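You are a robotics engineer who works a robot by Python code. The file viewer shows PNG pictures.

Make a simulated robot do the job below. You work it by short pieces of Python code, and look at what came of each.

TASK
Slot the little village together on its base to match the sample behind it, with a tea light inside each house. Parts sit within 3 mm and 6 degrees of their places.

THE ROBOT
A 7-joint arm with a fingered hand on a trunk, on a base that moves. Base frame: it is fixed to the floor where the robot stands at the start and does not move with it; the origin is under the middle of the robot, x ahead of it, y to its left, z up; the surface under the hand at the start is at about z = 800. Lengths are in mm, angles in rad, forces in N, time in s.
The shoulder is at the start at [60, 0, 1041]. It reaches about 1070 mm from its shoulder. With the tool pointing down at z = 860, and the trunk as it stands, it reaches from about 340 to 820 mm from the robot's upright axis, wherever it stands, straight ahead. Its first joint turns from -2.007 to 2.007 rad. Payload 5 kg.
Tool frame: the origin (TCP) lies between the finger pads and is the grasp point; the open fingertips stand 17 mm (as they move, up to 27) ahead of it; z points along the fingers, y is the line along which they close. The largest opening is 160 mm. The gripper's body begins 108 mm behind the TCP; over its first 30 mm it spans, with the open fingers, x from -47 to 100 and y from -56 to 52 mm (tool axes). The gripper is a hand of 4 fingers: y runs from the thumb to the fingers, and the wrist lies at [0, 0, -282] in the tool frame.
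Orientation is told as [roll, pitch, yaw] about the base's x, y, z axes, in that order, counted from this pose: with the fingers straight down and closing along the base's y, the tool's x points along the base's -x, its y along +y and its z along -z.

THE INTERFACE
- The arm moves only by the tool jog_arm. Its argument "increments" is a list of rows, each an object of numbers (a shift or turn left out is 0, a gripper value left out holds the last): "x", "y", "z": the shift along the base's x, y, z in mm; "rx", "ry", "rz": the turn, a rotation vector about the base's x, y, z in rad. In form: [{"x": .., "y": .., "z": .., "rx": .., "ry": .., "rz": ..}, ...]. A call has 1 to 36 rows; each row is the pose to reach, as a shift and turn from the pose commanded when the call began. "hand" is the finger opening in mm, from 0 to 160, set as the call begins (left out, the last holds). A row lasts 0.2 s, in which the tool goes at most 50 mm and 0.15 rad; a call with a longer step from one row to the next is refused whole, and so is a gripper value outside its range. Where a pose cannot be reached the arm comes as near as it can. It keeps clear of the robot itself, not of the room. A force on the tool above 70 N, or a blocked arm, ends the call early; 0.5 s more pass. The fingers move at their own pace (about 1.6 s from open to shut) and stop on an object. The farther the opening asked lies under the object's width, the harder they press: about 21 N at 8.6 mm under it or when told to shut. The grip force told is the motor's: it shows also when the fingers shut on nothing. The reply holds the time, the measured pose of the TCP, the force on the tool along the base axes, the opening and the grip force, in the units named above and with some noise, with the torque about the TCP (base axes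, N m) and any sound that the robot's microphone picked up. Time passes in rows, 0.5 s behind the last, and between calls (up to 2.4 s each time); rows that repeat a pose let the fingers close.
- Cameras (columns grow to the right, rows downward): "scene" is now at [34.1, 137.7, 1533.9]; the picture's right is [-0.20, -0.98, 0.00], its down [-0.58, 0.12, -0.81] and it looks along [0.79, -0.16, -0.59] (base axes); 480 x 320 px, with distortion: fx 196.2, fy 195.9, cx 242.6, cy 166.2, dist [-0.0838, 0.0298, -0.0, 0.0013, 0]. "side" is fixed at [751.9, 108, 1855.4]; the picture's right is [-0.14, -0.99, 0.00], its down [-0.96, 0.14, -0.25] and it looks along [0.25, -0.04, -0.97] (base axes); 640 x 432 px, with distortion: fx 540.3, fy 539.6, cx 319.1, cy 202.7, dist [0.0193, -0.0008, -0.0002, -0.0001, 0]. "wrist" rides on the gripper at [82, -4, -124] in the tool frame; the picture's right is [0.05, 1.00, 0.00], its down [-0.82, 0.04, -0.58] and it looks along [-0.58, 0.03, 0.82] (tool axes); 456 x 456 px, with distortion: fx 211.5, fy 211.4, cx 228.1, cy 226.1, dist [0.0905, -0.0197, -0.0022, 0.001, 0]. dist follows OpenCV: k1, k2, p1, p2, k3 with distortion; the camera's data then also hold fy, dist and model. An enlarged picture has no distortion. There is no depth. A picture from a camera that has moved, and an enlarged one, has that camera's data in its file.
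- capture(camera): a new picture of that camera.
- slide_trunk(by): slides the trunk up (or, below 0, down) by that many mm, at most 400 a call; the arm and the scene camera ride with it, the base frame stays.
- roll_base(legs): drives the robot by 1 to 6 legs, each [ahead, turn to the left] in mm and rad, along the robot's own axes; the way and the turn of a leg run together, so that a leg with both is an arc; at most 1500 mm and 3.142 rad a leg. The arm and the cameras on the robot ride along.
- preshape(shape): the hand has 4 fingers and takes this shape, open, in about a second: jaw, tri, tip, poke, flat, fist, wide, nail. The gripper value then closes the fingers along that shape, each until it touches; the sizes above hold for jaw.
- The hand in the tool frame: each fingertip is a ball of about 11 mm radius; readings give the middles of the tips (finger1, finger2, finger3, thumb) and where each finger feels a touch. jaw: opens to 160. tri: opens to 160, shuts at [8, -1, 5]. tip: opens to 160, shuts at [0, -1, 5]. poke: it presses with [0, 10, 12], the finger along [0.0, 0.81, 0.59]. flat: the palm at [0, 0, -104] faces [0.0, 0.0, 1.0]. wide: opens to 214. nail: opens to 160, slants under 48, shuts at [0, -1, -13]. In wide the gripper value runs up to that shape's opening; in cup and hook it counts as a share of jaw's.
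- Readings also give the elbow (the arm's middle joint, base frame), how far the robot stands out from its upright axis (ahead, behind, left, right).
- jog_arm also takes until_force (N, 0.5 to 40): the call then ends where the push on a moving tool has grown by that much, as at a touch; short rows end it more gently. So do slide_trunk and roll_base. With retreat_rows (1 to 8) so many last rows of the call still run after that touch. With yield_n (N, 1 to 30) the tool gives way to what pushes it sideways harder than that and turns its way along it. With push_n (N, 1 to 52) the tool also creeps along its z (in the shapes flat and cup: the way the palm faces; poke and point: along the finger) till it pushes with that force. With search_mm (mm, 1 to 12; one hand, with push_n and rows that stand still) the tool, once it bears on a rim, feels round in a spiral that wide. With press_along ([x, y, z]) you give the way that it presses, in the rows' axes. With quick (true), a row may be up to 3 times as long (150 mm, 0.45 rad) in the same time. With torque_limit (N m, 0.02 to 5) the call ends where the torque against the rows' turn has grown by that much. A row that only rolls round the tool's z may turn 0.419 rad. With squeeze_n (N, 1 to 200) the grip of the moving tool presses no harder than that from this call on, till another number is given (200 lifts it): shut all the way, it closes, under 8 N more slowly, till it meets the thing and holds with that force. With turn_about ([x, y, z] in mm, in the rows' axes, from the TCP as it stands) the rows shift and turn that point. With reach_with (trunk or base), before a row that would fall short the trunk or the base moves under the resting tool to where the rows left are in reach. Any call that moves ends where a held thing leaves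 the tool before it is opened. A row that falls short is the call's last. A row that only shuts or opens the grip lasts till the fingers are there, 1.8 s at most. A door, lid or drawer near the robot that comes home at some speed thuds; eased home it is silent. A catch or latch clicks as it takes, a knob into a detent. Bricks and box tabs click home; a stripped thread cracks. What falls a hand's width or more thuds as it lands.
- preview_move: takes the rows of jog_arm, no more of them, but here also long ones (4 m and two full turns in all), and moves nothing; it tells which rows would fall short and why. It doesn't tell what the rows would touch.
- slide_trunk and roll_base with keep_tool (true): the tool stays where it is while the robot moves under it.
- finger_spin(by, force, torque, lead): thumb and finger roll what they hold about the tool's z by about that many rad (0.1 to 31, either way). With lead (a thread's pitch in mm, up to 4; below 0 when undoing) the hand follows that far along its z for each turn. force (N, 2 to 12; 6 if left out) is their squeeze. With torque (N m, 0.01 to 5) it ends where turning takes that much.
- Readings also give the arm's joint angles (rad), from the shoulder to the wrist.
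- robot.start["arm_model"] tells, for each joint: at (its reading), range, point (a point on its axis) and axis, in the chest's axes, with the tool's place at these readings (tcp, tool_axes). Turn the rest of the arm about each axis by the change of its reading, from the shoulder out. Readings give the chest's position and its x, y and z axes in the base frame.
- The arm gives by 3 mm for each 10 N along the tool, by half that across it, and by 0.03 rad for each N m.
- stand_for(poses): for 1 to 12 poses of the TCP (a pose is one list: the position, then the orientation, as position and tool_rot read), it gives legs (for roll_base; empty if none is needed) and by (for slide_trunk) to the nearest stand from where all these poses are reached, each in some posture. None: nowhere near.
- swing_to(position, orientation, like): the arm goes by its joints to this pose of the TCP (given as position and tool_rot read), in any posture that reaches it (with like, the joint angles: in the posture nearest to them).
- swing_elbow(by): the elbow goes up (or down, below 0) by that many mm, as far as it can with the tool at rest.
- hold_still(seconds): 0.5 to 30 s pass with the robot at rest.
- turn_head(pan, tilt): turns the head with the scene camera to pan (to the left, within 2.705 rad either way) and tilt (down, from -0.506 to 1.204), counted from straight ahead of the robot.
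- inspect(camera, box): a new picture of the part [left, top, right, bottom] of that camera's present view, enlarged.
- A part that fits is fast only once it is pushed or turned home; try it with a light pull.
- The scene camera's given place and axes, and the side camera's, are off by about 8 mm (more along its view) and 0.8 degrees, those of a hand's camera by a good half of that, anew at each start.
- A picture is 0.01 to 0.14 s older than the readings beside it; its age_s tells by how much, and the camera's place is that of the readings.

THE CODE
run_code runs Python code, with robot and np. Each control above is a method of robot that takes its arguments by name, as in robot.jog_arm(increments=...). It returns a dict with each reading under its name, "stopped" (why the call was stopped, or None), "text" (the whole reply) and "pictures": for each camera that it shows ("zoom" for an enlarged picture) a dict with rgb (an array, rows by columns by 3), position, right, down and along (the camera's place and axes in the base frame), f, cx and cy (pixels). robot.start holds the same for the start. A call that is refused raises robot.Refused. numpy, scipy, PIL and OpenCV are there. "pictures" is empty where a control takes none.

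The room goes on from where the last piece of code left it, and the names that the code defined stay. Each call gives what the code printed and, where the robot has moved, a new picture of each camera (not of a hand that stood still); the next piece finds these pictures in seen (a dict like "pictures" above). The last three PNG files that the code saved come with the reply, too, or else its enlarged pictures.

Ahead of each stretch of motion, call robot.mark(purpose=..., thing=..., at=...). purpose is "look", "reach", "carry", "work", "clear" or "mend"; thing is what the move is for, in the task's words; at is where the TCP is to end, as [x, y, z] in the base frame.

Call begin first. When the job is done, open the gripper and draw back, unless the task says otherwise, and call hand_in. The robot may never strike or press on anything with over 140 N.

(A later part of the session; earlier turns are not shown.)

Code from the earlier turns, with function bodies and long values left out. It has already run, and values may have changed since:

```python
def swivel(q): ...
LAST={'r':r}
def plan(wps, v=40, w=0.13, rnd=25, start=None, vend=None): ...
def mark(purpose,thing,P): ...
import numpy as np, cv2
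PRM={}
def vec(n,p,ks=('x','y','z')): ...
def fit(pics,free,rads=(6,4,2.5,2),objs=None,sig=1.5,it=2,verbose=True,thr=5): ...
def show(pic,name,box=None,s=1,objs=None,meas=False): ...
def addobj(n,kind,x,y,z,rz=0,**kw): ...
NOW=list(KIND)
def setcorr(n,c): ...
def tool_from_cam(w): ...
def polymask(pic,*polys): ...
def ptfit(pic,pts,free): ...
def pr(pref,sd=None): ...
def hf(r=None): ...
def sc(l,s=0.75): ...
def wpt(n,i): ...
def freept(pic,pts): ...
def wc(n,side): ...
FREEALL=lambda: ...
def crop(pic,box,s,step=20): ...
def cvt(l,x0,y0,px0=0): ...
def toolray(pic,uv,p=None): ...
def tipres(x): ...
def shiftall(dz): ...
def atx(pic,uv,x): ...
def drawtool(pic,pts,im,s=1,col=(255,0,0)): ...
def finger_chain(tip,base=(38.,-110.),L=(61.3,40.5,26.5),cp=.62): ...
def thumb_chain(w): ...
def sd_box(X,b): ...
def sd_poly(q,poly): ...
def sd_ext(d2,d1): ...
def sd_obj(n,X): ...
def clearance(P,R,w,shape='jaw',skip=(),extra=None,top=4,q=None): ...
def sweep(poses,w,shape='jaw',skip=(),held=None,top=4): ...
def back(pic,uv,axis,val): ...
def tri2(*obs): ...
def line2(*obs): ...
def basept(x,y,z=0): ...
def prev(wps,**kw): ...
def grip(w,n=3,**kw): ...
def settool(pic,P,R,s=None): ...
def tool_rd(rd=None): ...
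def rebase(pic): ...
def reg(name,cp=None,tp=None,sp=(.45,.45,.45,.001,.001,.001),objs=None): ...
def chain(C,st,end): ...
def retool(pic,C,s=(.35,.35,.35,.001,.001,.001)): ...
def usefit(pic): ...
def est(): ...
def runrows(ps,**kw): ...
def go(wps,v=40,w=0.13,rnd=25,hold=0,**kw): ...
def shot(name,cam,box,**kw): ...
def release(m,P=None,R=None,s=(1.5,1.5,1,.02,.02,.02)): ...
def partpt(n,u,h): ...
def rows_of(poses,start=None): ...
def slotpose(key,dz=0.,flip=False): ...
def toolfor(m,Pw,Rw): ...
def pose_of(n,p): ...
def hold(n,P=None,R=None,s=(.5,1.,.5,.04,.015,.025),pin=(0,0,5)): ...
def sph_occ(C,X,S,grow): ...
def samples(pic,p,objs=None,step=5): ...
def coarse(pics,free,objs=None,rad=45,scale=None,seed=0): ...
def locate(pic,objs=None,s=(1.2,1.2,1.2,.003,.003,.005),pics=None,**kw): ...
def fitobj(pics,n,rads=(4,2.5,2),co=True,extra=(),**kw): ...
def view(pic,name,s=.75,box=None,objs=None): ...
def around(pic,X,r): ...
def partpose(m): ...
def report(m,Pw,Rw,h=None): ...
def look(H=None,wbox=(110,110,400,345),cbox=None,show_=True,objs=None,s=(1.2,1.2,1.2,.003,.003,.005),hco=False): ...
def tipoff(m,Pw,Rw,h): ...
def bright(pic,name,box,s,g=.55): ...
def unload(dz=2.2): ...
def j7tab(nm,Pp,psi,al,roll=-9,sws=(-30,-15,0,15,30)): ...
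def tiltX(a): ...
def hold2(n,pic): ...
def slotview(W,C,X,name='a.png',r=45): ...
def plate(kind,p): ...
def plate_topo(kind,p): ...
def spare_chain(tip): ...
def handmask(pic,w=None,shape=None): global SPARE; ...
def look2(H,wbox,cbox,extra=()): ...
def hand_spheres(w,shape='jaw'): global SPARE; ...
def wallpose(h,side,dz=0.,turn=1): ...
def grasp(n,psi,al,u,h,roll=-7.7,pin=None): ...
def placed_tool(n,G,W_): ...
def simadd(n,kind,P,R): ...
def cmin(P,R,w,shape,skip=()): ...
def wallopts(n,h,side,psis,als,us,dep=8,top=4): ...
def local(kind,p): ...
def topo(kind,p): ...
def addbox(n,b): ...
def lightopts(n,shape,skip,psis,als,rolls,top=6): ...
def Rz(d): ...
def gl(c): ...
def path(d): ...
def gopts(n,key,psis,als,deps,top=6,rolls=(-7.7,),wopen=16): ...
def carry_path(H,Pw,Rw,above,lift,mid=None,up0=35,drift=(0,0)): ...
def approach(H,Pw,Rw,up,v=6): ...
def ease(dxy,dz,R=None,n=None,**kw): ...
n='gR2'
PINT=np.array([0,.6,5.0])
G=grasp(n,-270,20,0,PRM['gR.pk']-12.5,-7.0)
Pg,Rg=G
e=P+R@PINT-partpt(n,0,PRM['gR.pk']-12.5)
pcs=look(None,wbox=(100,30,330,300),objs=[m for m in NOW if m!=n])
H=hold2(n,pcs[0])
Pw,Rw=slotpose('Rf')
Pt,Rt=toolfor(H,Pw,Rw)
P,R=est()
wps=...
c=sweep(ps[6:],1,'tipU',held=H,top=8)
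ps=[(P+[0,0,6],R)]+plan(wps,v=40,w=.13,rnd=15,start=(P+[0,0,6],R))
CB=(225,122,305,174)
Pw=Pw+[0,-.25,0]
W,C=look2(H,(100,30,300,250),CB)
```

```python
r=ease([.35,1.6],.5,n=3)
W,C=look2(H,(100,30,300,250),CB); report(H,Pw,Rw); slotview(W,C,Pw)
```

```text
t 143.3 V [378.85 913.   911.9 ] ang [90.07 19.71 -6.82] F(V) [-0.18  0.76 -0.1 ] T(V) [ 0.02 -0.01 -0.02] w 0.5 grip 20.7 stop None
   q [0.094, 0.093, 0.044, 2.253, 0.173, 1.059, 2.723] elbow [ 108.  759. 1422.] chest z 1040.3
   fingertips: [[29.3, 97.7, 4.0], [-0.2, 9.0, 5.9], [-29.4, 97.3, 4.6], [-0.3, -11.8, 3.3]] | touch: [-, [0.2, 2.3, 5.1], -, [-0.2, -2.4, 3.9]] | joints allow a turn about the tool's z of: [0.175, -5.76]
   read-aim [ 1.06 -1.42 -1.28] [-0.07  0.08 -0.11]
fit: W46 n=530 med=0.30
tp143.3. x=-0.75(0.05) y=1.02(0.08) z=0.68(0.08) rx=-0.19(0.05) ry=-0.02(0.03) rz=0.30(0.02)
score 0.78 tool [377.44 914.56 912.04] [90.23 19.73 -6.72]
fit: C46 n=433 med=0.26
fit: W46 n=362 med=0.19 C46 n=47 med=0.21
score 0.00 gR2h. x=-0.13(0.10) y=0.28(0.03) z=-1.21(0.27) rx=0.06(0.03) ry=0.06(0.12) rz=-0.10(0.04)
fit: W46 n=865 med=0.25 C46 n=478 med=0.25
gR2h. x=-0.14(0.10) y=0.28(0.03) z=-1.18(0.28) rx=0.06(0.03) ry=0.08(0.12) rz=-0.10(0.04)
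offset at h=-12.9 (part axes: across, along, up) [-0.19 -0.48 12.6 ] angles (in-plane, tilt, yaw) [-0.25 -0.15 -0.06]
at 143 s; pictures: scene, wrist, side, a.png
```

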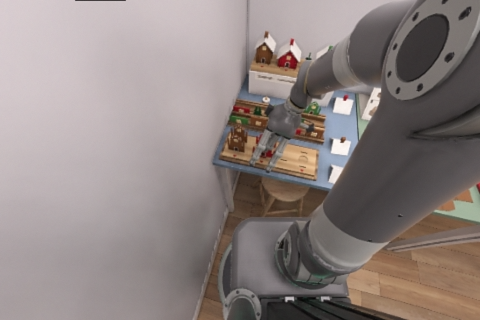

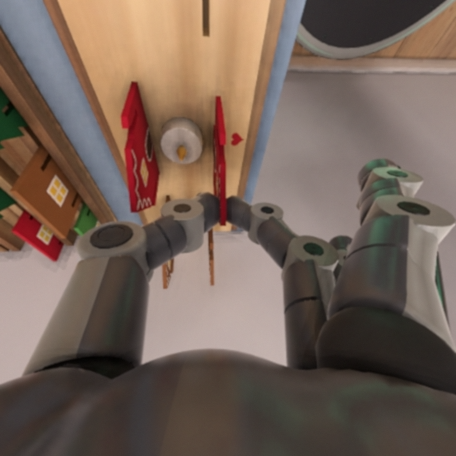

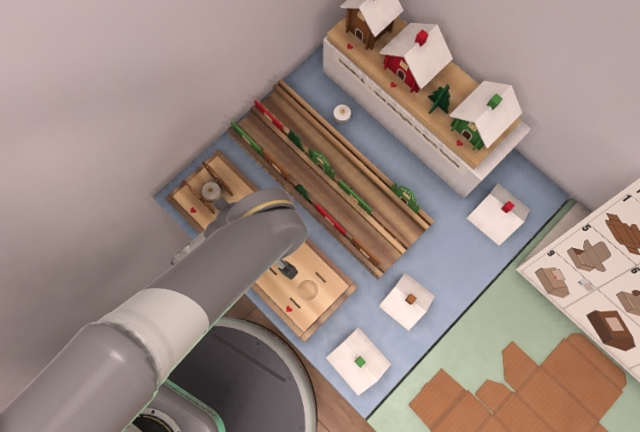

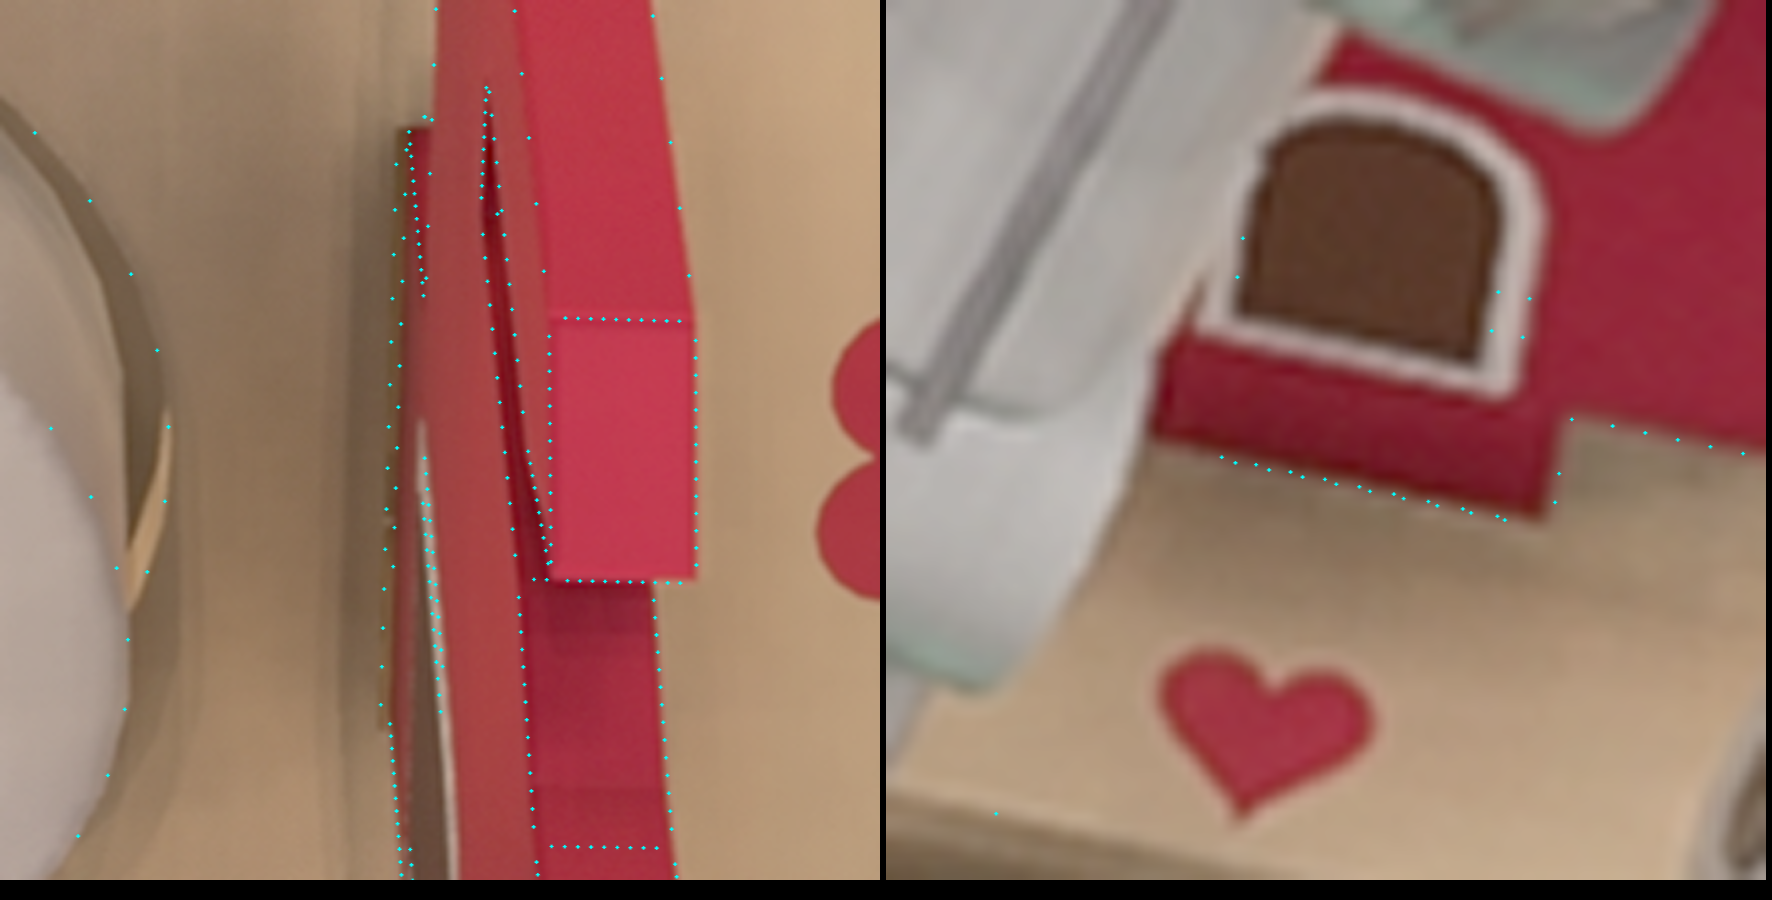

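```python
P,R=est()
r=runrows([(P+[.2,.35,0],R),(P+[.2,.35,-.6],R),(P+[.2,.35,-1.5],R),(P+[.2,.35,-2.4],R)])
W,C=look2(H,(100,30,300,250),CB); report(H,Pw,Rw); slotview(W,C,Pw)
```

```text
t 144.4 V [379.46 914.16 909.9 ] ang [90.07 19.71 -6.82] F(V) [-0.65  0.98 -0.2 ] T(V) [-0.01 -0.01  0.  ] w 0.5 grip 21.3 stop None
   q [0.094, 0.098, 0.044, 2.253, 0.176, 1.052, 2.721] elbow [ 107.  760. 1421.] chest z 1040.3
   fingertips: [[29.3, 97.7, 4.0], [-0.2, 9.0, 5.9], [-29.4, 97.3, 4.6], [-0.3, -11.8, 3.3]] | touch: [-, [-0.1, 2.3, 5.3], -, [-0.3, -2.6, 3.6]] | joints allow a turn about the tool's z of: [0.175, -5.76]
   read-aim [ 1.93 -1.16  0.16] [-0.03  0.04 -0.07]
fit: W47 n=522 med=0.29
tp144.4. x=-0.61(0.05) y=0.96(0.08) z=0.85(0.07) rx=-0.19(0.05) ry=-0.02(0.03) rz=0.29(0.03)
score 0.80 tool [377.78 914.85 909.8 ] [90.22 19.73 -6.73]
fit: C47 n=434 med=0.27
fit: W47 n=346 med=0.19 C47 n=40 med=0.30
score 0.00 gR2h. x=-0.12(0.10) y=0.28(0.04) z=-1.23(0.28) rx=0.06(0.04) ry=0.03(0.12) rz=-0.11(0.04)
fit: W47 n=848 med=0.25 C47 n=472 med=0.26
gR2h. x=-0.12(0.10) y=0.28(0.04) z=-1.25(0.28) rx=0.06(0.04) ry=0.03(0.12) rz=-0.11(0.04)
offset at h=-12.9 (part axes: across, along, up) [ 0.14 -0.17 10.43] angles (in-plane, tilt, yaw) [-0.21 -0.14 -0.07]
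at 144 s; pictures: scene, wrist, side, a.png
```

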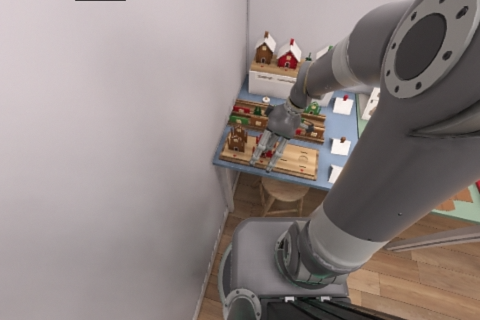

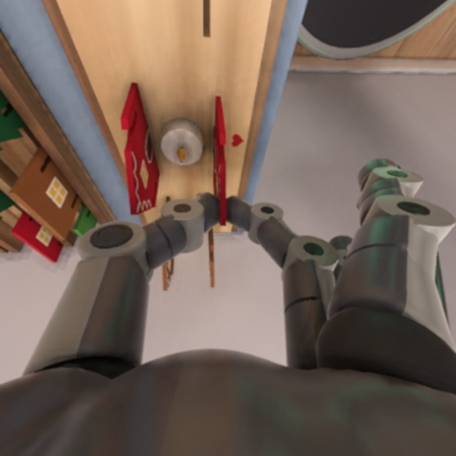

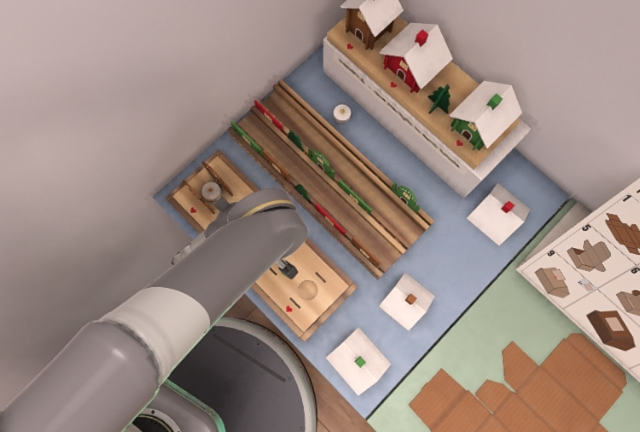

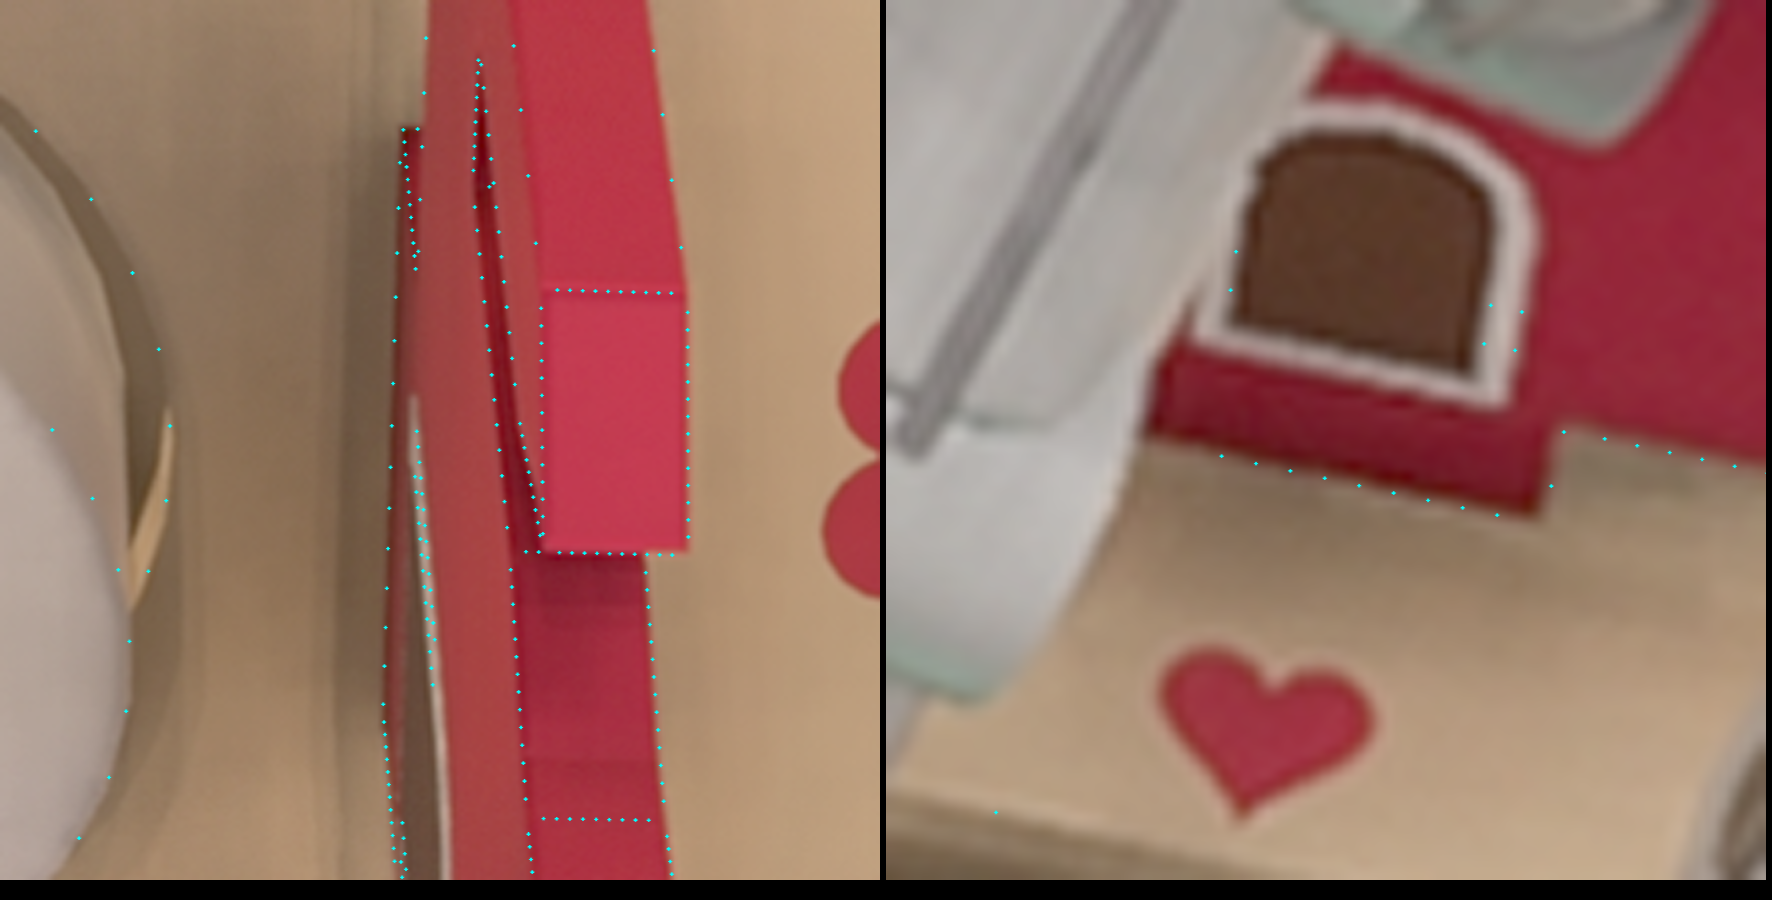

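```python
mark('work','red gable',toolfor(H,Pw,Rw)[0])
P,R=est()
r=runrows([(P+[-.1,0,-d],R) for d in (2,5,8.5,11,12.2)],until_force=8)
W,C=look2(H,(100,30,300,250),CB); report(H,Pw,Rw); slotview(W,C,Pw)
```

```text
t 145.6 V [379.17 912.76 898.8 ] ang [90.07 19.71 -6.82] F(V) [0.54 0.72 4.8 ] T(V) [ 0.04  0.04 -0.01] w 0.7 grip 20.4 stop None
   q [0.094, 0.119, 0.044, 2.265, 0.199, 1.018, 2.714] elbow [ 118.  761. 1421.] chest z 1040.4
   fingertips: [[29.3, 97.7, 4.0], [-0.2, 9.0, 5.9], [-29.4, 97.3, 4.6], [-0.3, -11.8, 3.3]] | touch: [-, [-0.3, 2.0, 4.6], -, [0.1, -1.7, 3.2]] | joints allow a turn about the tool's z of: [0.349, -5.76]
   read-aim [ 1.27 -1.77  1.  ] [ 0.    0.08 -0.12]
fit: W48 n=472 med=0.27
tp145.6. x=-0.69(0.05) y=1.18(0.08) z=2.13(0.10) rx=-0.20(0.06) ry=0.01(0.03) rz=0.26(0.03)
score 0.78 tool [377.61 915.07 898.89] [90.18 19.72 -6.76]
fit: C48 n=435 med=0.30
fit: W48 n=311 med=0.21 C48 n=33 med=0.20
score 0.00 gR2h. x=-0.18(0.10) y=0.34(0.04) z=-1.23(0.32) rx=0.18(0.05) ry=-0.01(0.13) rz=-0.16(0.05)
fit: W48 n=744 med=0.24 C48 n=467 med=0.26
gR2h. x=-0.22(0.12) y=0.33(0.04) z=-1.08(0.40) rx=0.19(0.06) ry=0.14(0.33) rz=-0.16(0.05)
offset at h=-12.9 (part axes: across, along, up) [ 0.08  0.03 -0.6 ] angles (in-plane, tilt, yaw) [-0.31 -0.27 -0.09]
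at 146 s; pictures: scene, wrist, side, a.png
```

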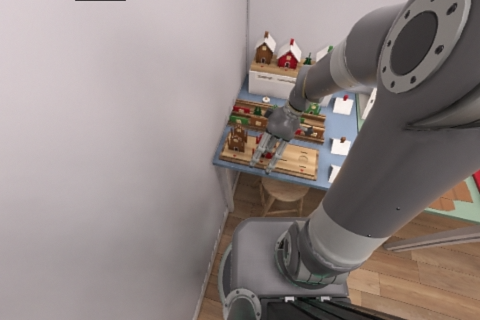

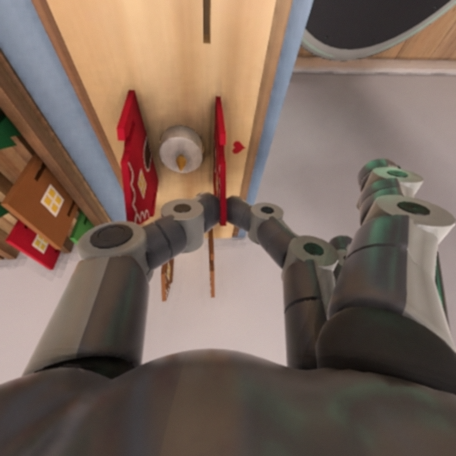

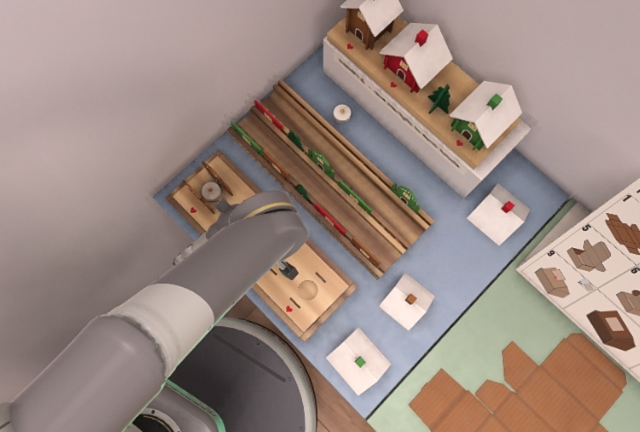

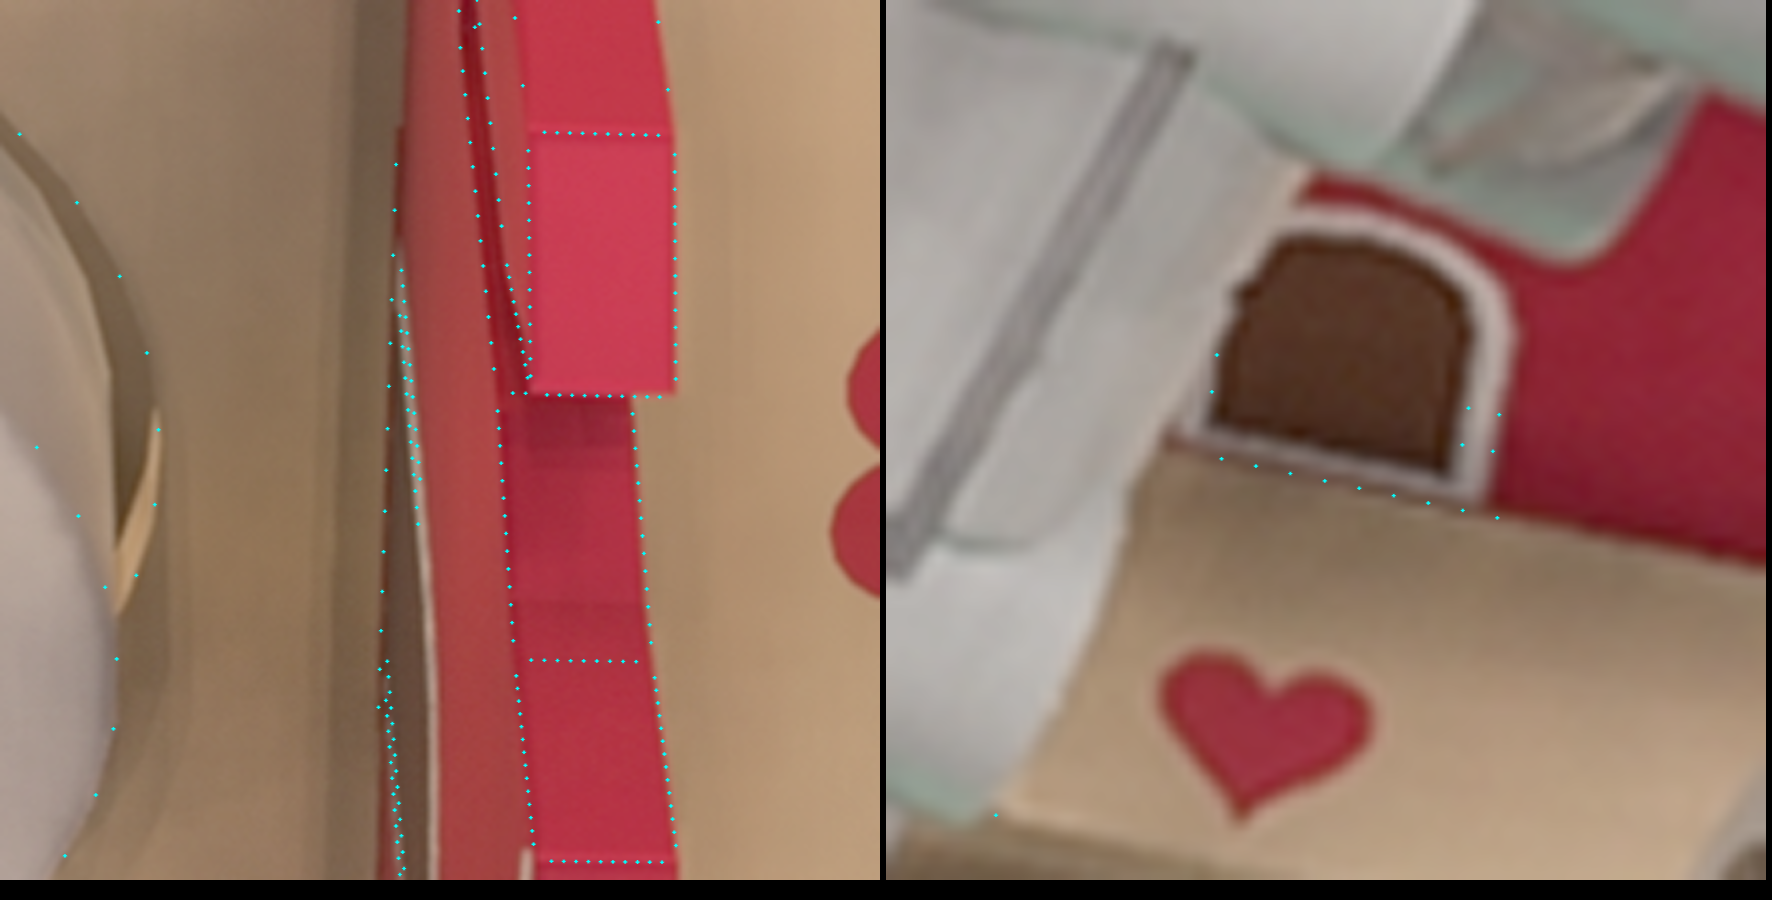

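```python
Ph_,Rh_=slotpose('Rf')
gp=release(H,Ph_,Rh_,s=(.4,.4,.3,.01,.005,.01)); unload(1.6)
print({k:round(v,2) for k,v in PRM.items() if k.startswith(('wR.','wG.','wB.','wc'))})
for m in ('wR1','wR2','wG1','wG2','wB1','wB2'): print(m,vec(m,PRM),np.degrees(vec(m,PRM,('rx','ry','rz'))))
for side in (1,-1):
    wallopts('wR1','R',side,(-270,-90),(-20,-10,0,10,20),(0,),top=6)
    wallopts('wR2','R',side,(-270,-90),(-20,-10,0,10,20),(0,),top=6)
```

```text
{'wcw': 1.5, 'wch': 4.99, 'wB.hw': 34.16, 'wB.sc': 25.14, 'wB.sb': 35.96, 'wB.H': 70.69, 'wB.ww': 11.11, 'wB.wh': 11.1, 'wB.wz': 37.23, 'wR.hw': 39.16, 'wR.sc': 30.14, 'wR.sb': 23.57, 'wR.H': 46.26, 'wR.ww': 11.15, 'wR.wh': 11.59, 'wR.wz': 23.85, 'wG.hw': 43.23, 'wG.sc': 34.16, 'wG.sb': 25.26, 'wG.H': 49.91, 'wG.ww': 11.13, 'wG.wh': 11.55, 'wG.wz': 25.65}
wR1 [ 597.68 1062.09  801.87] [-0.02 -0.33  0.12]
wR2 [532.79 820.69 801.92] [-0.01 -0.04  0.12]
wG1 [ 532.32 1056.9   802.14] [ 0.06 -0.2   0.17]
wG2 [598.22 817.84 802.33] [-0.02 -0.22  0.1 ]
wB1 [532.52 968.36 801.48] [ 0.01 -0.16  0.15]
wB2 [532.92 727.21 801.6 ] [-0.05  0.09  0.1 ]
wR1 R 1
   (-0.7, -270, 10, 0, 1, -180, (7.7, 'rail2', 'th.2'), (-0.7, 'gB2p', 'th.j1'))
   (-9.4, -90, -20, 0, -1, -180, (-1.1, 'wall', 'cam'), (-9.4, 'gB1p', 'th.0'))
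   (-9.6, -270, 20, 0, 1, -180, (3.7, 'wB1', 'f+30.1'), (-9.6, 'gB2p', 'th.0'))
   (-11.3, -90, -20, 0, 1, 0, (-1.1, 'wall', 'cam'), (-11.3, 'gB1p', 'f+30.2'))
   (-11.6, -270, 20, 0, -1, 0, (3.7, 'wB1', 'f+30.1'), (-11.6, 'gB2p', 'f-30.2'))
   (-13.0, -270, 10, 0, -1, 0, (7.7, 'rail2', 'th.2'), (-13.0, 'gB2p', 'f-30.2'))
wR2 R 1
   (5.3, -270, 0, 0, 1, -180, (9.9, 'rail1', 'th.2'), (5.3, 'l2p', 'f+0.2'))
   (5.3, -90, 0, 0, -1, -180, (6.2, 'gG2', 'f-30.2'), (5.3, 'l2p', 'f+0.2'))
   (-0.4, -270, -10, 0, 1, -180, (4.9, 'gR1p', 'f-30.j2'), (-0.4, 'gB1p', 'th.j1'))
   (-0.4, -90, -10, 0, -1, -180, (1.7, 'gG2', 'f-30.2'), (-0.4, 'gB1p', 'th.j1'))
   (-0.7, -270, 10, 0, 1, -180, (9.9, 'rail1', 'th.2'), (-0.7, 'gB2p', 'th.j1'))
   (-0.7, -90, 10, 0, -1, -180, (8.5, 'gG1', 'f+30.j2'), (-0.7, 'gB2p', 'th.j1'))
wR1 R -1
   (1.8, -270, 10, 0, 1, -180, (7.7, 'rail2', 'th.2'), (1.8, 'l2p', 'th.2'))
   (-0.4, -270, 20, 0, 1, -180, (3.7, 'wB1', 'f+30.1'), (-0.4, 'gR1p', 'th.j1'))
   (-1.1, -90, -20, 0, -1, -180, (-1.1, 'wall', 'cam'), (-0.7, 'gR2p', 'th.j1'))
   (-7.0, -90, -20, 0, 1, 0, (-1.1, 'wall', 'cam'), (-7.0, 'gB1p', 'f+30.2'))
   (-7.1, -270, 20, 0, -1, 0, (3.7, 'wB1', 'f+30.1'), (-7.1, 'gB2p', 'f-30.2'))
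   (-11.6, -270, 10, 0, -1, 0, (7.7, 'rail2', 'th.2'), (-11.6, 'gB2p', 'f-30.2'))
wR2 R -1
   (1.8, -270, -10, 0, 1, -180, (4.9, 'gR1p', 'f-30.j2'), (1.8, 'l2p', 'th.2'))
   (1.8, -270, 0, 0, 1, -180, (9.9, 'rail1', 'th.2'), (1.8, 'l2p', 'th.2'))
   (1.8, -270, 10, 0, 1, -180, (9.9, 'rail1', 'th.2'), (1.8, 'l2p', 'th.2'))
   (1.8, -90, 0, 0, -1, -180, (6.2, 'gG2', 'f-30.2'), (1.8, 'l2p', 'th.2'))
   (1.8, -90, 10, 0, -1, -180, (8.5, 'gG1', 'f+30.j2'), (1.8, 'l2p', 'th.2'))
   (1.7, -90, -10, 0, -1, -180, (1.7, 'gG2', 'f-30.2'), (1.8, 'l2p', 'th.2'))
at 146 s; pictures: none, as the robot has not moved
```

```python
wallopts('wR1','R',-1,(-270,),(5,10,14),(-12,-8,0,8,12),top=8)
wallopts('wR2','R',1,(-270,-90),(-4,0,4),(-8,0,8),top=6)
print('--- with the other wall in')
simadd('wRs','wR',*wallpose('R',1)); wallopts('wR1','R',-1,(-270,),(5,10,14),(-12,-8,0,8,12),top=5); NOW.remove('wRs')
simadd('wRs','wR',*wallpose('R',-1)); wallopts('wR2','R',1,(-270,-90),(-4,0,4),(-8,0,8),top=6); NOW.remove('wRs')
for al in (5,10,14): j7tab('wR1',grasp('wR1',-270,al,0,38)[0],-270,al,-7)
j7tab('wR2',grasp('wR2',-270,0,0,38)[0],-270,0,-7)
print(swivel(np.array(LAST['r']['joint angles'])))
```

```text
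wR1 R -1
   (3.5, -270, 10, 8, 1, -180, (3.7, 'wall', 'box'), (3.5, 'l2p', 'th.2'))
   (3.4, -270, 14, 8, 1, -180, (7.7, 'rail2', 'th.2'), (3.4, 'l2p', 'th.2'))
   (3.0, -270, 14, 12, 1, -180, (4.7, 'wall', 'f-30.2'), (3.0, 'gR2p', 'th.2'))
   (2.5, -270, 5, -8, 1, -180, (6.8, 'wall', 'box'), (2.5, 'gR1p', 'th.j1'))
   (1.9, -270, 14, 0, 1, -180, (7.7, 'rail2', 'th.2'), (1.9, 'l2p', 'th.2'))
   (1.8, -270, 10, 0, 1, -180, (7.7, 'rail2', 'th.2'), (1.8, 'l2p', 'th.2'))
   (-0.3, -270, 10, 12, 1, -180, (-0.3, 'wall', 'box'), (3.0, 'gR2p', 'th.2'))
   (-0.9, -270, 10, -8, 1, -180, (5.1, 'wB1', 'f+30.j2'), (-0.9, 'gR1p', 'th.j1'))
wR2 R 1
   (5.3, -270, 0, 0, 1, -180, (9.9, 'rail1', 'th.2'), (5.3, 'l2p', 'f+0.2'))
   (5.3, -90, 0, 0, -1, -180, (6.2, 'gG2', 'f-30.2'), (5.3, 'l2p', 'f+0.2'))
   (5.1, -270, -4, 0, 1, -180, (9.3, 'gR1p', 'f-30.j2'), (5.1, 'gB1p', 'th.j1'))
   (4.9, -270, 4, 0, 1, -180, (9.9, 'rail1', 'th.2'), (4.9, 'gB2p', 'th.j1'))
   (4.9, -90, 4, 0, -1, -180, (8.6, 'gG2', 'f-30.2'), (4.9, 'gB2p', 'th.j1'))
   (4.0, -90, -4, 0, -1, -180, (4.0, 'gG2', 'f-30.2'), (5.1, 'gB1p', 'th.j1'))
--- with the other wall in
wR1 R -1
   (3.5, -270, 10, 8, 1, -180, (3.7, 'wall', 'box'), (3.5, 'l2p', 'th.2'))
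   (3.4, -270, 14, 8, 1, -180, (7.7, 'rail2', 'th.2'), (3.4, 'l2p', 'th.2'))
   (3.0, -270, 14, 12, 1, -180, (4.7, 'wall', 'f-30.2'), (3.0, 'gR2p', 'th.2'))
   (2.5, -270, 5, -8, 1, -180, (6.8, 'wall', 'box'), (2.5, 'gR1p', 'th.j1'))
   (1.9, -270, 14, 0, 1, -180, (7.7, 'rail2', 'th.2'), (1.9, 'l2p', 'th.2'))
wR2 R 1
   (5.3, -270, 0, 0, 1, -180, (9.9, 'rail1', 'th.2'), (5.3, 'l2p', 'f+0.2'))
   (5.3, -90, 0, 0, -1, -180, (6.2, 'gG2', 'f-30.2'), (5.3, 'l2p', 'f+0.2'))
   (5.1, -270, -4, 0, 1, -180, (9.3, 'gR1p', 'f-30.j2'), (5.1, 'gB1p', 'th.j1'))
   (4.9, -270, 4, 0, 1, -180, (9.9, 'rail1', 'th.2'), (4.9, 'gB2p', 'th.j1'))
   (4.9, -90, 4, 0, -1, -180, (8.6, 'gG2', 'f-30.2'), (4.9, 'gB2p', 'th.j1'))
   (4.0, -90, -4, 0, -1, -180, (4.0, 'gG2', 'f-30.2'), (5.1, 'gB1p', 'th.j1'))
wR1 -270 5 -30: j7 3.47 j6 1.39 elY 789 | -15: j7 3.32 j6 1.33 elY 832 | 0: j7 3.15 j6 1.33 elY 879 | 15: j7 2.96 j6 1.39 elY 927 | 30: j7 2.78 j6 1.49 elY 972
wR1 -270 10 -30: j7 3.44 j6 1.29 elY 772 | -15: j7 3.27 j6 1.25 elY 818 | 0: j7 3.08 j6 1.27 elY 867 | 15: j7 2.89 j6 1.34 elY 918 | 30: j7 2.70 j6 1.47 elY 966
wR1 -270 14 -30: j7 3.40 j6 1.22 elY 759 | -15: j7 3.22 j6 1.19 elY 807 | 0: j7 3.01 j6 1.23 elY 859 | 15: j7 2.82 j6 1.32 elY 911 | 30: j7 2.63 j6 1.46 elY 961
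wR2 -270 0 -30: j7 3.39 j6 1.25 elY 638 | -15: j7 3.20 j6 1.15 elY 705 | 0: j7 2.97 j6 1.11 elY 777 | 15: j7 2.71 j6 1.16 elY 849 | 30: j7 2.46 j6 1.27 elY 917
-0.30761872446823113
at 146 s; pictures: none, as the robot has not moved
```

```python
wallopts('wR1','R',-1,(-270,),(10,12,14),(2,4,6,8),dep=7,top=8)
n='wR1'; G=grasp(n,-270,12,5,PRM['wR.H']-7,-7.0); Pg,Rg=G
print(clearance(Pg,Rg,18,'tipO',skip=(n,),top=6)); print(clearance(Pg,Rg,1,'tipU',skip=(n,),top=6))
T=placed_tool(n,G,wallpose('R',-1,0,1)); print(clearance(*T,1,'tipU',skip=(n,),top=6)); print(clearance(*T,10,'tipO',skip=(n,),top=6))
P,R=est()
wps=[(P+[0,0,25],R),(P+[5,0,60],R),(P+[70,45,80],R),(Pg+[-25,-20,110],Rg),(Pg+[0,0,65],Rg),(Pg+[0,0,25],Rg)]
ps=plan(wps,v=5,w=.02,rnd=15,start=(P,R)); print(sweep(ps[3:],14,'tipO',top=8))
prev(wps+[(Pg,Rg)],rnd=15)
```

```text
wR1 R -1
   (4.1, -270, 12, 8, 1, -180, (8.0, 'wall', 'f-30.2'), (4.1, 'l2p', 'th.2'))
   (4.0, -270, 14, 8, 1, -180, (8.6, 'rail2', 'th.2'), (4.0, 'l2p', 'th.2'))
   (3.7, -270, 10, 8, 1, -180, (3.7, 'wall', 'box'), (4.1, 'l2p', 'th.2'))
   (3.5, -270, 12, 6, 1, -180, (8.6, 'rail2', 'th.2'), (3.5, 'l2p', 'th.2'))
   (3.4, -270, 10, 6, 1, -180, (5.7, 'wall', 'box'), (3.4, 'l2p', 'th.2'))
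   (3.4, -270, 14, 6, 1, -180, (8.6, 'rail2', 'th.2'), (3.4, 'l2p', 'th.2'))
   (2.9, -270, 10, 4, 1, -180, (7.7, 'wall', 'box'), (2.9, 'l2p', 'th.2'))
   (2.9, -270, 12, 4, 1, -180, (8.6, 'rail2', 'th.2'), (2.9, 'l2p', 'th.2'))
[(9.1, 'rail2', 'th.2'), (11.9, 'wall', 'box'), (18.0, 'wG1', 'f+0.j2'), (22.5, 'rail3', 'th.2'), (22.7, 'wB1', 'f+30.1'), (23.6, 'rackfloor', 'th.2')]
[(8.8, 'rail2', 'th.2'), (9.6, 'wG1', 'f+30.2'), (10.7, 'wall', 'f-30.2'), (15.7, 'wB1', 'f+30.j2'), (22.2, 'rail1', 'f+30.2'), (25.0, 'rackfloor', 'th.2')]
[(7.2, 'l2p', 'th.2'), (10.1, 'gR1p', 'th.j1'), (10.2, 'gR2p', 'th.2'), (26.6, 'base', 'th.2'), (39.3, 'gB2p', 'th.j1'), (42.7, 'gB1p', 'th.j1')]
[(3.2, 'l2p', 'th.2'), (10.1, 'gR2p', 'th.2'), (10.8, 'gR1p', 'th.j1'), (25.8, 'base', 'th.2'), (36.7, 'gB2p', 'th.j1'), (40.6, 'gB1p', 'th.j1')]
[(3.4, 'gR2p', 'th.2', 0), (11.1, 'wR1', 'th.2', 77), (11.9, 'wall', 'box', 72), (18.7, 'gR1p', 'th.1', 0), (32.2, 'gB2p', 'f+30.2', 64), (33.2, 'rail2', 'th.2', 77), (33.5, 'wG1', 'f+0.j2', 77), (34.9, 'wB1', 'f+30.j2', 77)]
every row is in reach
at 146 s; pictures: scene, wrist, side
```

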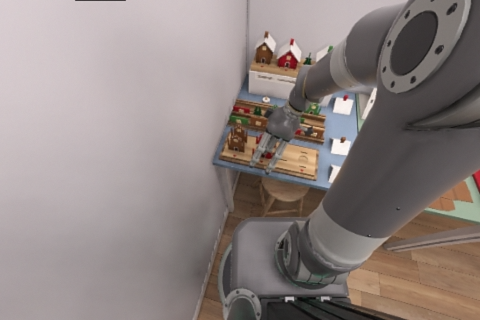

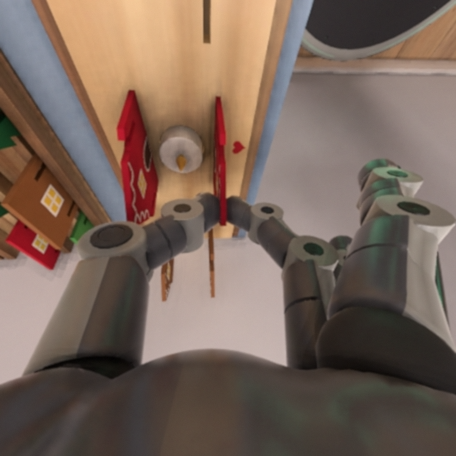

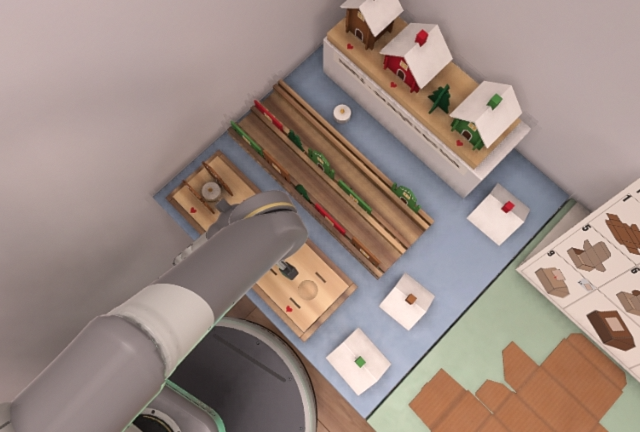

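```python
P,R=est()
mark('clear','red gable',P+[0,0,25])
r=runrows([(P+[0,0,.5],R),(P+[0,0,1.5],R),(P+[0,0,8],R),(P+[0,0,24],R)],hand=15)
pcs=look(None,wbox=(100,30,330,300),objs=[m for m in NOW if m!=gp]); fitobj(pcs,gp,co=False); print(vec(gp,PRM)-slotpose('Rf')[0]); view(pcs[0],'a.png',0.5)
```

```text
t 148.1 V [379.38 914.72 922.7 ] ang [90.07 19.71 -6.76] F(V) [ 0.34 -0.38 -0.2 ] T(V) [ 0.01 -0.01 -0.01] w 13.6 grip 0.0 stop None
   q [0.089, 0.075, 0.042, 2.241, 0.155, 1.087, 2.731] elbow [ 103.  760. 1425.] chest z 1040.3
   fingertips: [[30.1, 125.3, -15.1], [-0.3, 17.6, 6.0], [-30.0, 121.8, -12.8], [-0.9, -20.1, 4.3]] | joints allow a turn about the tool's z of: [0.175, -5.76]
   read-aim [ 1.95 -0.48  1.12] [-0.04 -0.06 -0.05]
fit: W49 n=735 med=0.39
tp148.1. x=-1.18(0.05) y=1.70(0.08) z=1.39(0.08) rx=-0.21(0.05) ry=-0.17(0.03) rz=0.31(0.02)
score 0.79 tool [377.11 915.6  922.15] [90.29 19.71 -6.57]
fit: W49 n=353 med=0.19
score 0.00 gR2p. x=376.72(0.03) y=915.39(0.12) z=820.16(0.20) rx=0.05(0.12) ry=-0.09(0.04) rz=0.08(0.04)
[-0.03 -0.3   0.02]
at 148 s; pictures: scene, wrist, side, a.png
```

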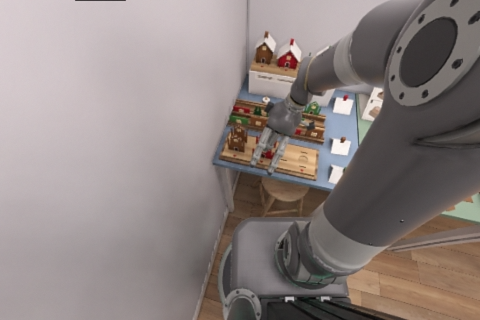

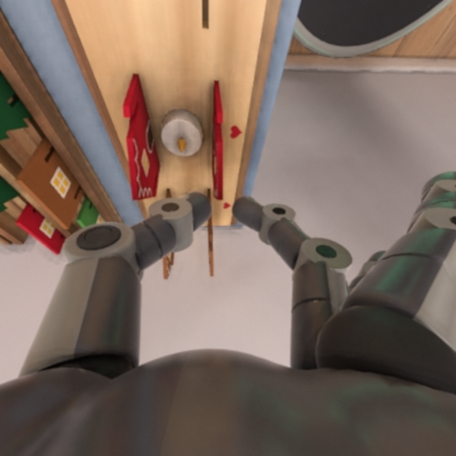

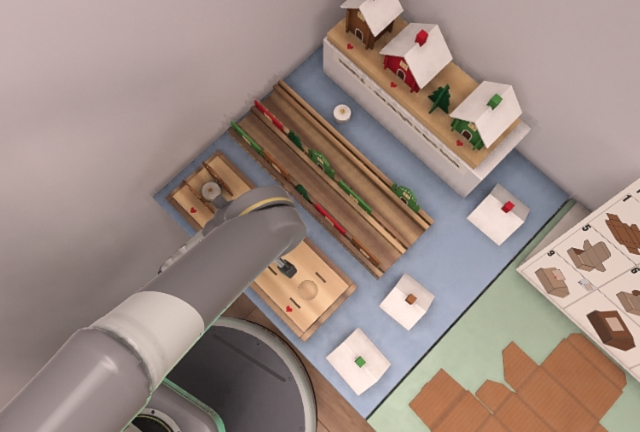

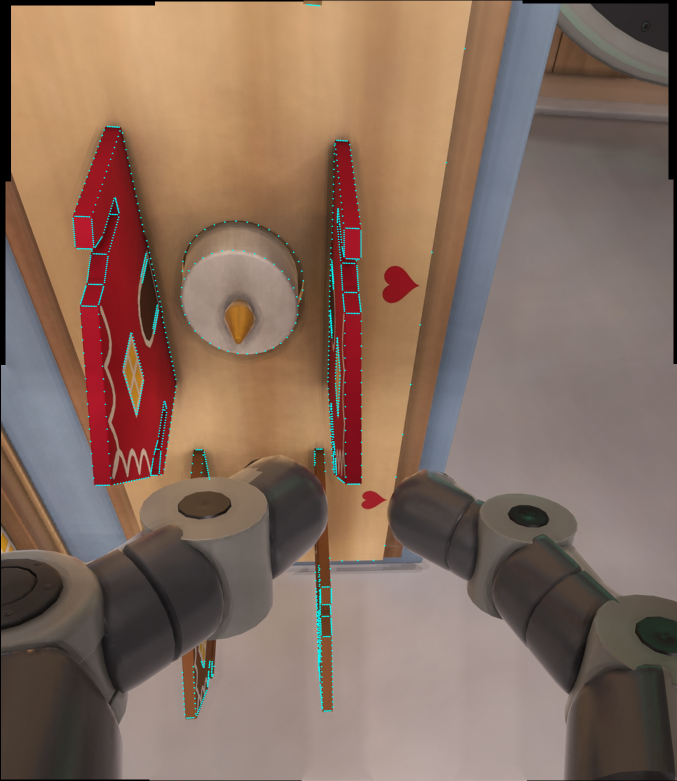

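```python
n='wR1'; G=grasp(n,-270,13,4,PRM['wR.H']-7,-7.0); Pg,Rg=G
P,R=est()
wps=[(P+[0,0,25],R),(P+[25,3,50],R),(P+[130,45,52],R),(Pg+[-20,-30,100],Rg),(Pg+[0,-10,60],Rg),(Pg+[0,-5,27],Rg)]
ps=plan(wps,v=5,w=.02,rnd=15,start=(P,R)); c=sweep(ps[2:],18,'tipO',top=8); print(c)
assert c[0][0]>8
mark('reach','red wall',Pg)
r=go(wps,v=40,rnd=15,hand=19)
pcs=look(None,wbox=(100,30,330,300),objs=[m for m in NOW if m!=n]); fitobj(pcs,n,co=False); view(pcs[0],'a.png',0.5)
G=grasp(n,-270,13,4,PRM['wR.H']-7,-7.0); Pg,Rg=G; print(est()[0]-Pg)
```

```text
[(13.8, 'gR2p', 'th.2', 0), (13.8, 'wR1', 'th.2', 72), (20.6, 'wall', 'box', 72), (29.5, 'gR1p', 'th.2', 0), (32.7, 'gB2p', 'f+30.2', 61), (33.4, 'wB1', 'f+30.j2', 72), (33.9, 'wG1', 'f+0.j2', 72), (35.2, 'rail2', 'th.2', 72)]
t 151.0 V [ 600.27 1058.95  872.2 ] ang [89.9  13.12 -6.93] F(V) [-0.42  0.44 -0.3 ] T(V) [-0.   -0.04  0.  ] w 17.9 grip 0.0 stop None
   q [-0.291, 0.737, -0.225, 1.358, 0.077, 1.339, 2.908] elbow [ 289.  888. 1302.] chest z 1039.9
   fingertips: [[30.1, 125.3, -15.1], [-0.1, 19.4, 5.9], [-29.6, 122.0, -12.9], [0.0, -21.6, 4.6]] | joints allow a turn about the tool's z of: [1.222, -6.283]
   read-aim [ 2.02 -1.93 -0.72] [ 0.19  0.26 -0.27]
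fit: W50 n=460 med=0.33
tp151.0. x=0.59(0.05) y=2.86(0.04) z=0.93(0.11) rx=0.00(0.04) ry=0.09(0.05) rz=0.15(0.03)
score 0.62 tool [ 600.4  1061.16  872.43] [89.97 13.19 -6.89]
fit: W50 n=182 med=0.28
score 0.00 wR1. x=597.58(0.06) y=1062.04(0.21) z=801.80(0.29) rx=0.16(0.12) ry=-0.05(0.11) rz=0.06(0.05)
[ 1.65 -3.66 26.61]
at 151 s; pictures: scene, wrist, side, a.png
```

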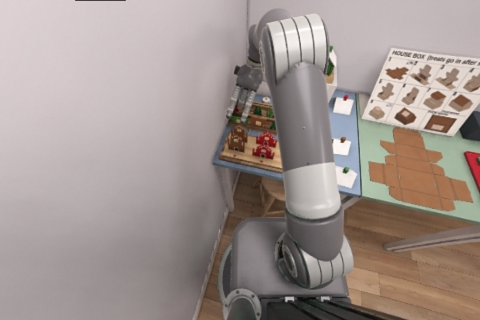

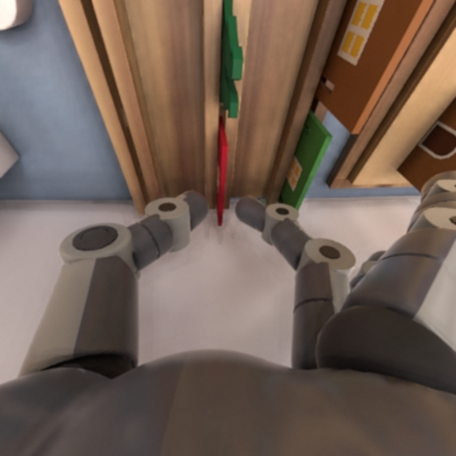

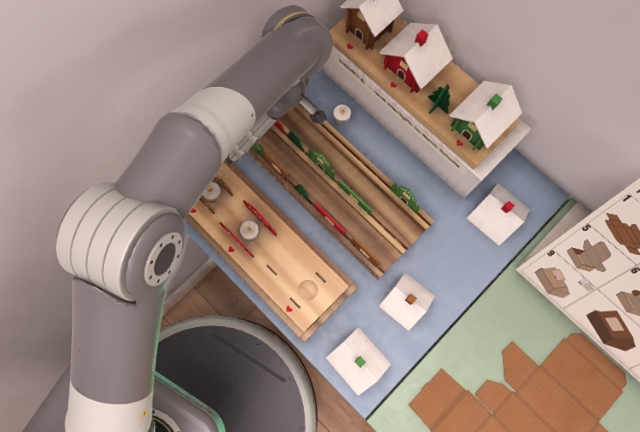

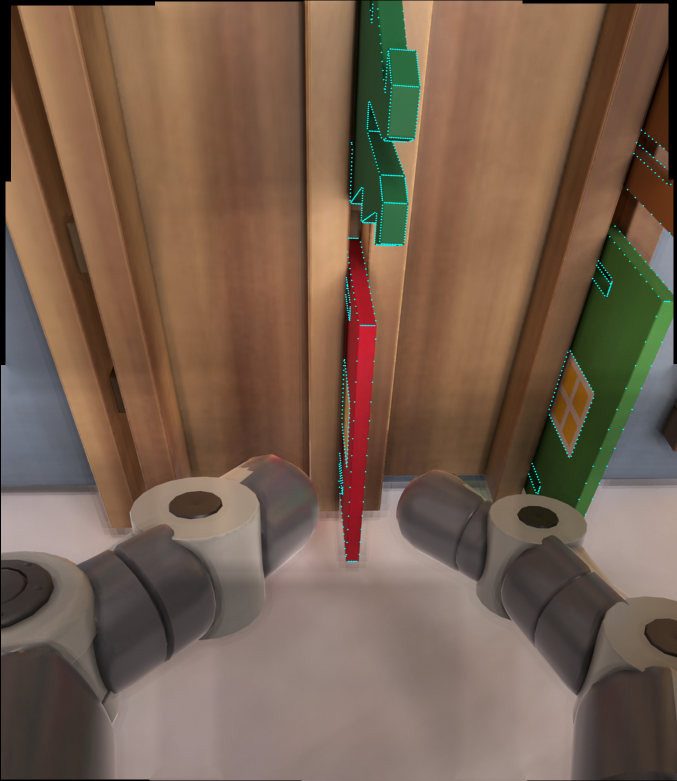

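```python
def pick(n,G,u,h,wbox=(100,30,330,300),up=13,tol=2.5):
    Pg,Rg=G
    r=go([(Pg+[0,0,up],Rg),(Pg,Rg)],v=12,rnd=4)
    pcs=look(None,wbox=wbox); P,R=est(); e=P+R@PINT-partpt(n,u,h); print('pinch error',e)
    assert np.abs(e).max()<tol and not r['stopped'] and np.linalg.norm(r['ft_force'])<3
    r=runrows([(P-e*[1,1,.7],R)]*4,hand=0)
    pcs=look(None,wbox=wbox,objs=[m for m in NOW if m!=n]); H=hold2(n,pcs[0]); view(pcs[0],'a.png',0.5); P,R=est(); print(P-Pg, partpose(H)[0]-vec(n,PRM))
    return H
H=pick(n,G,4,PRM['wR.H']-7)
```

```text
t 152.3 V [ 599.16 1061.15  846.3 ] ang [89.9  13.12 -6.93] F(V) [-0.28  0.46 -0.6 ] T(V) [-0.04  0.01  0.01] w 17.9 grip 0.1 stop None
   q [-0.337, 0.775, -0.286, 1.379, 0.155, 1.295, 2.878] elbow [ 293.  902. 1292.] chest z 1040.4
   fingertips: [[30.1, 125.3, -15.1], [-0.1, 19.4, 5.9], [-29.6, 122.0, -12.9], [0.0, -21.6, 4.6]] | joints allow a turn about the tool's z of: [1.222, -6.283]
   read-aim [ 0.28 -4.06 -0.06] [-0.02 -0.05 -0.17]
fit: W51 n=623 med=0.38
tp152.3. x=0.58(0.02) y=1.83(0.03) z=0.41(0.06) rx=0.07(0.03) ry=0.05(0.03) rz=-0.05(0.02)
score 0.71 tool [ 598.74 1063.79  845.3 ] [89.88 13.22 -6.91]
pinch error [ 0.   -1.02 -0.52]
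t 153.6 V [ 598.59 1062.56  845.5 ] ang [89.9  13.12 -6.93] F(V) [ 0.7 -0.4 -0.1] T(V) [-0.02 -0.02  0.01] w 0.0 grip 20.5 stop None
   q [-0.339, 0.775, -0.286, 1.379, 0.155, 1.295, 2.88] elbow [ 293.  902. 1292.] chest z 1040.4
   mean force: [0.03, -0.08, 0.71] | fingertips: [[30.0, 119.4, -11.4], [0.3, 10.2, 5.7], [-30.1, 119.5, -10.3], [0.2, -11.5, 3.8]] | touch: [-, [-0.1, 2.6, 4.5], -, [-0.3, -1.3, 4.6]] | joints allow a turn about the tool's z of: [1.222, -6.283]
   read-aim [-0.25 -2.84 -0.32] [-0.09  0.01  0.03]
fit: W52 n=439 med=0.36
tp153.6. x=0.59(0.04) y=1.81(0.04) z=0.36(0.08) rx=0.14(0.04) ry=0.01(0.04) rz=-0.04(0.02)
score 0.73 tool [ 598.75 1064.79  845.62] [89.9  13.29 -6.87]
fit: W52 n=125 med=0.30
score 0.75 wR1h. x=-0.17(0.10) y=0.85(0.03) z=-0.60(0.27) rx=1.09(0.12) ry=-0.22(0.11) rz=-0.25(0.06)
[ 0.   -0.03 -0.21] [-0.02  0.18  0.7 ]
at 154 s; pictures: scene, wrist, side, a.png
```

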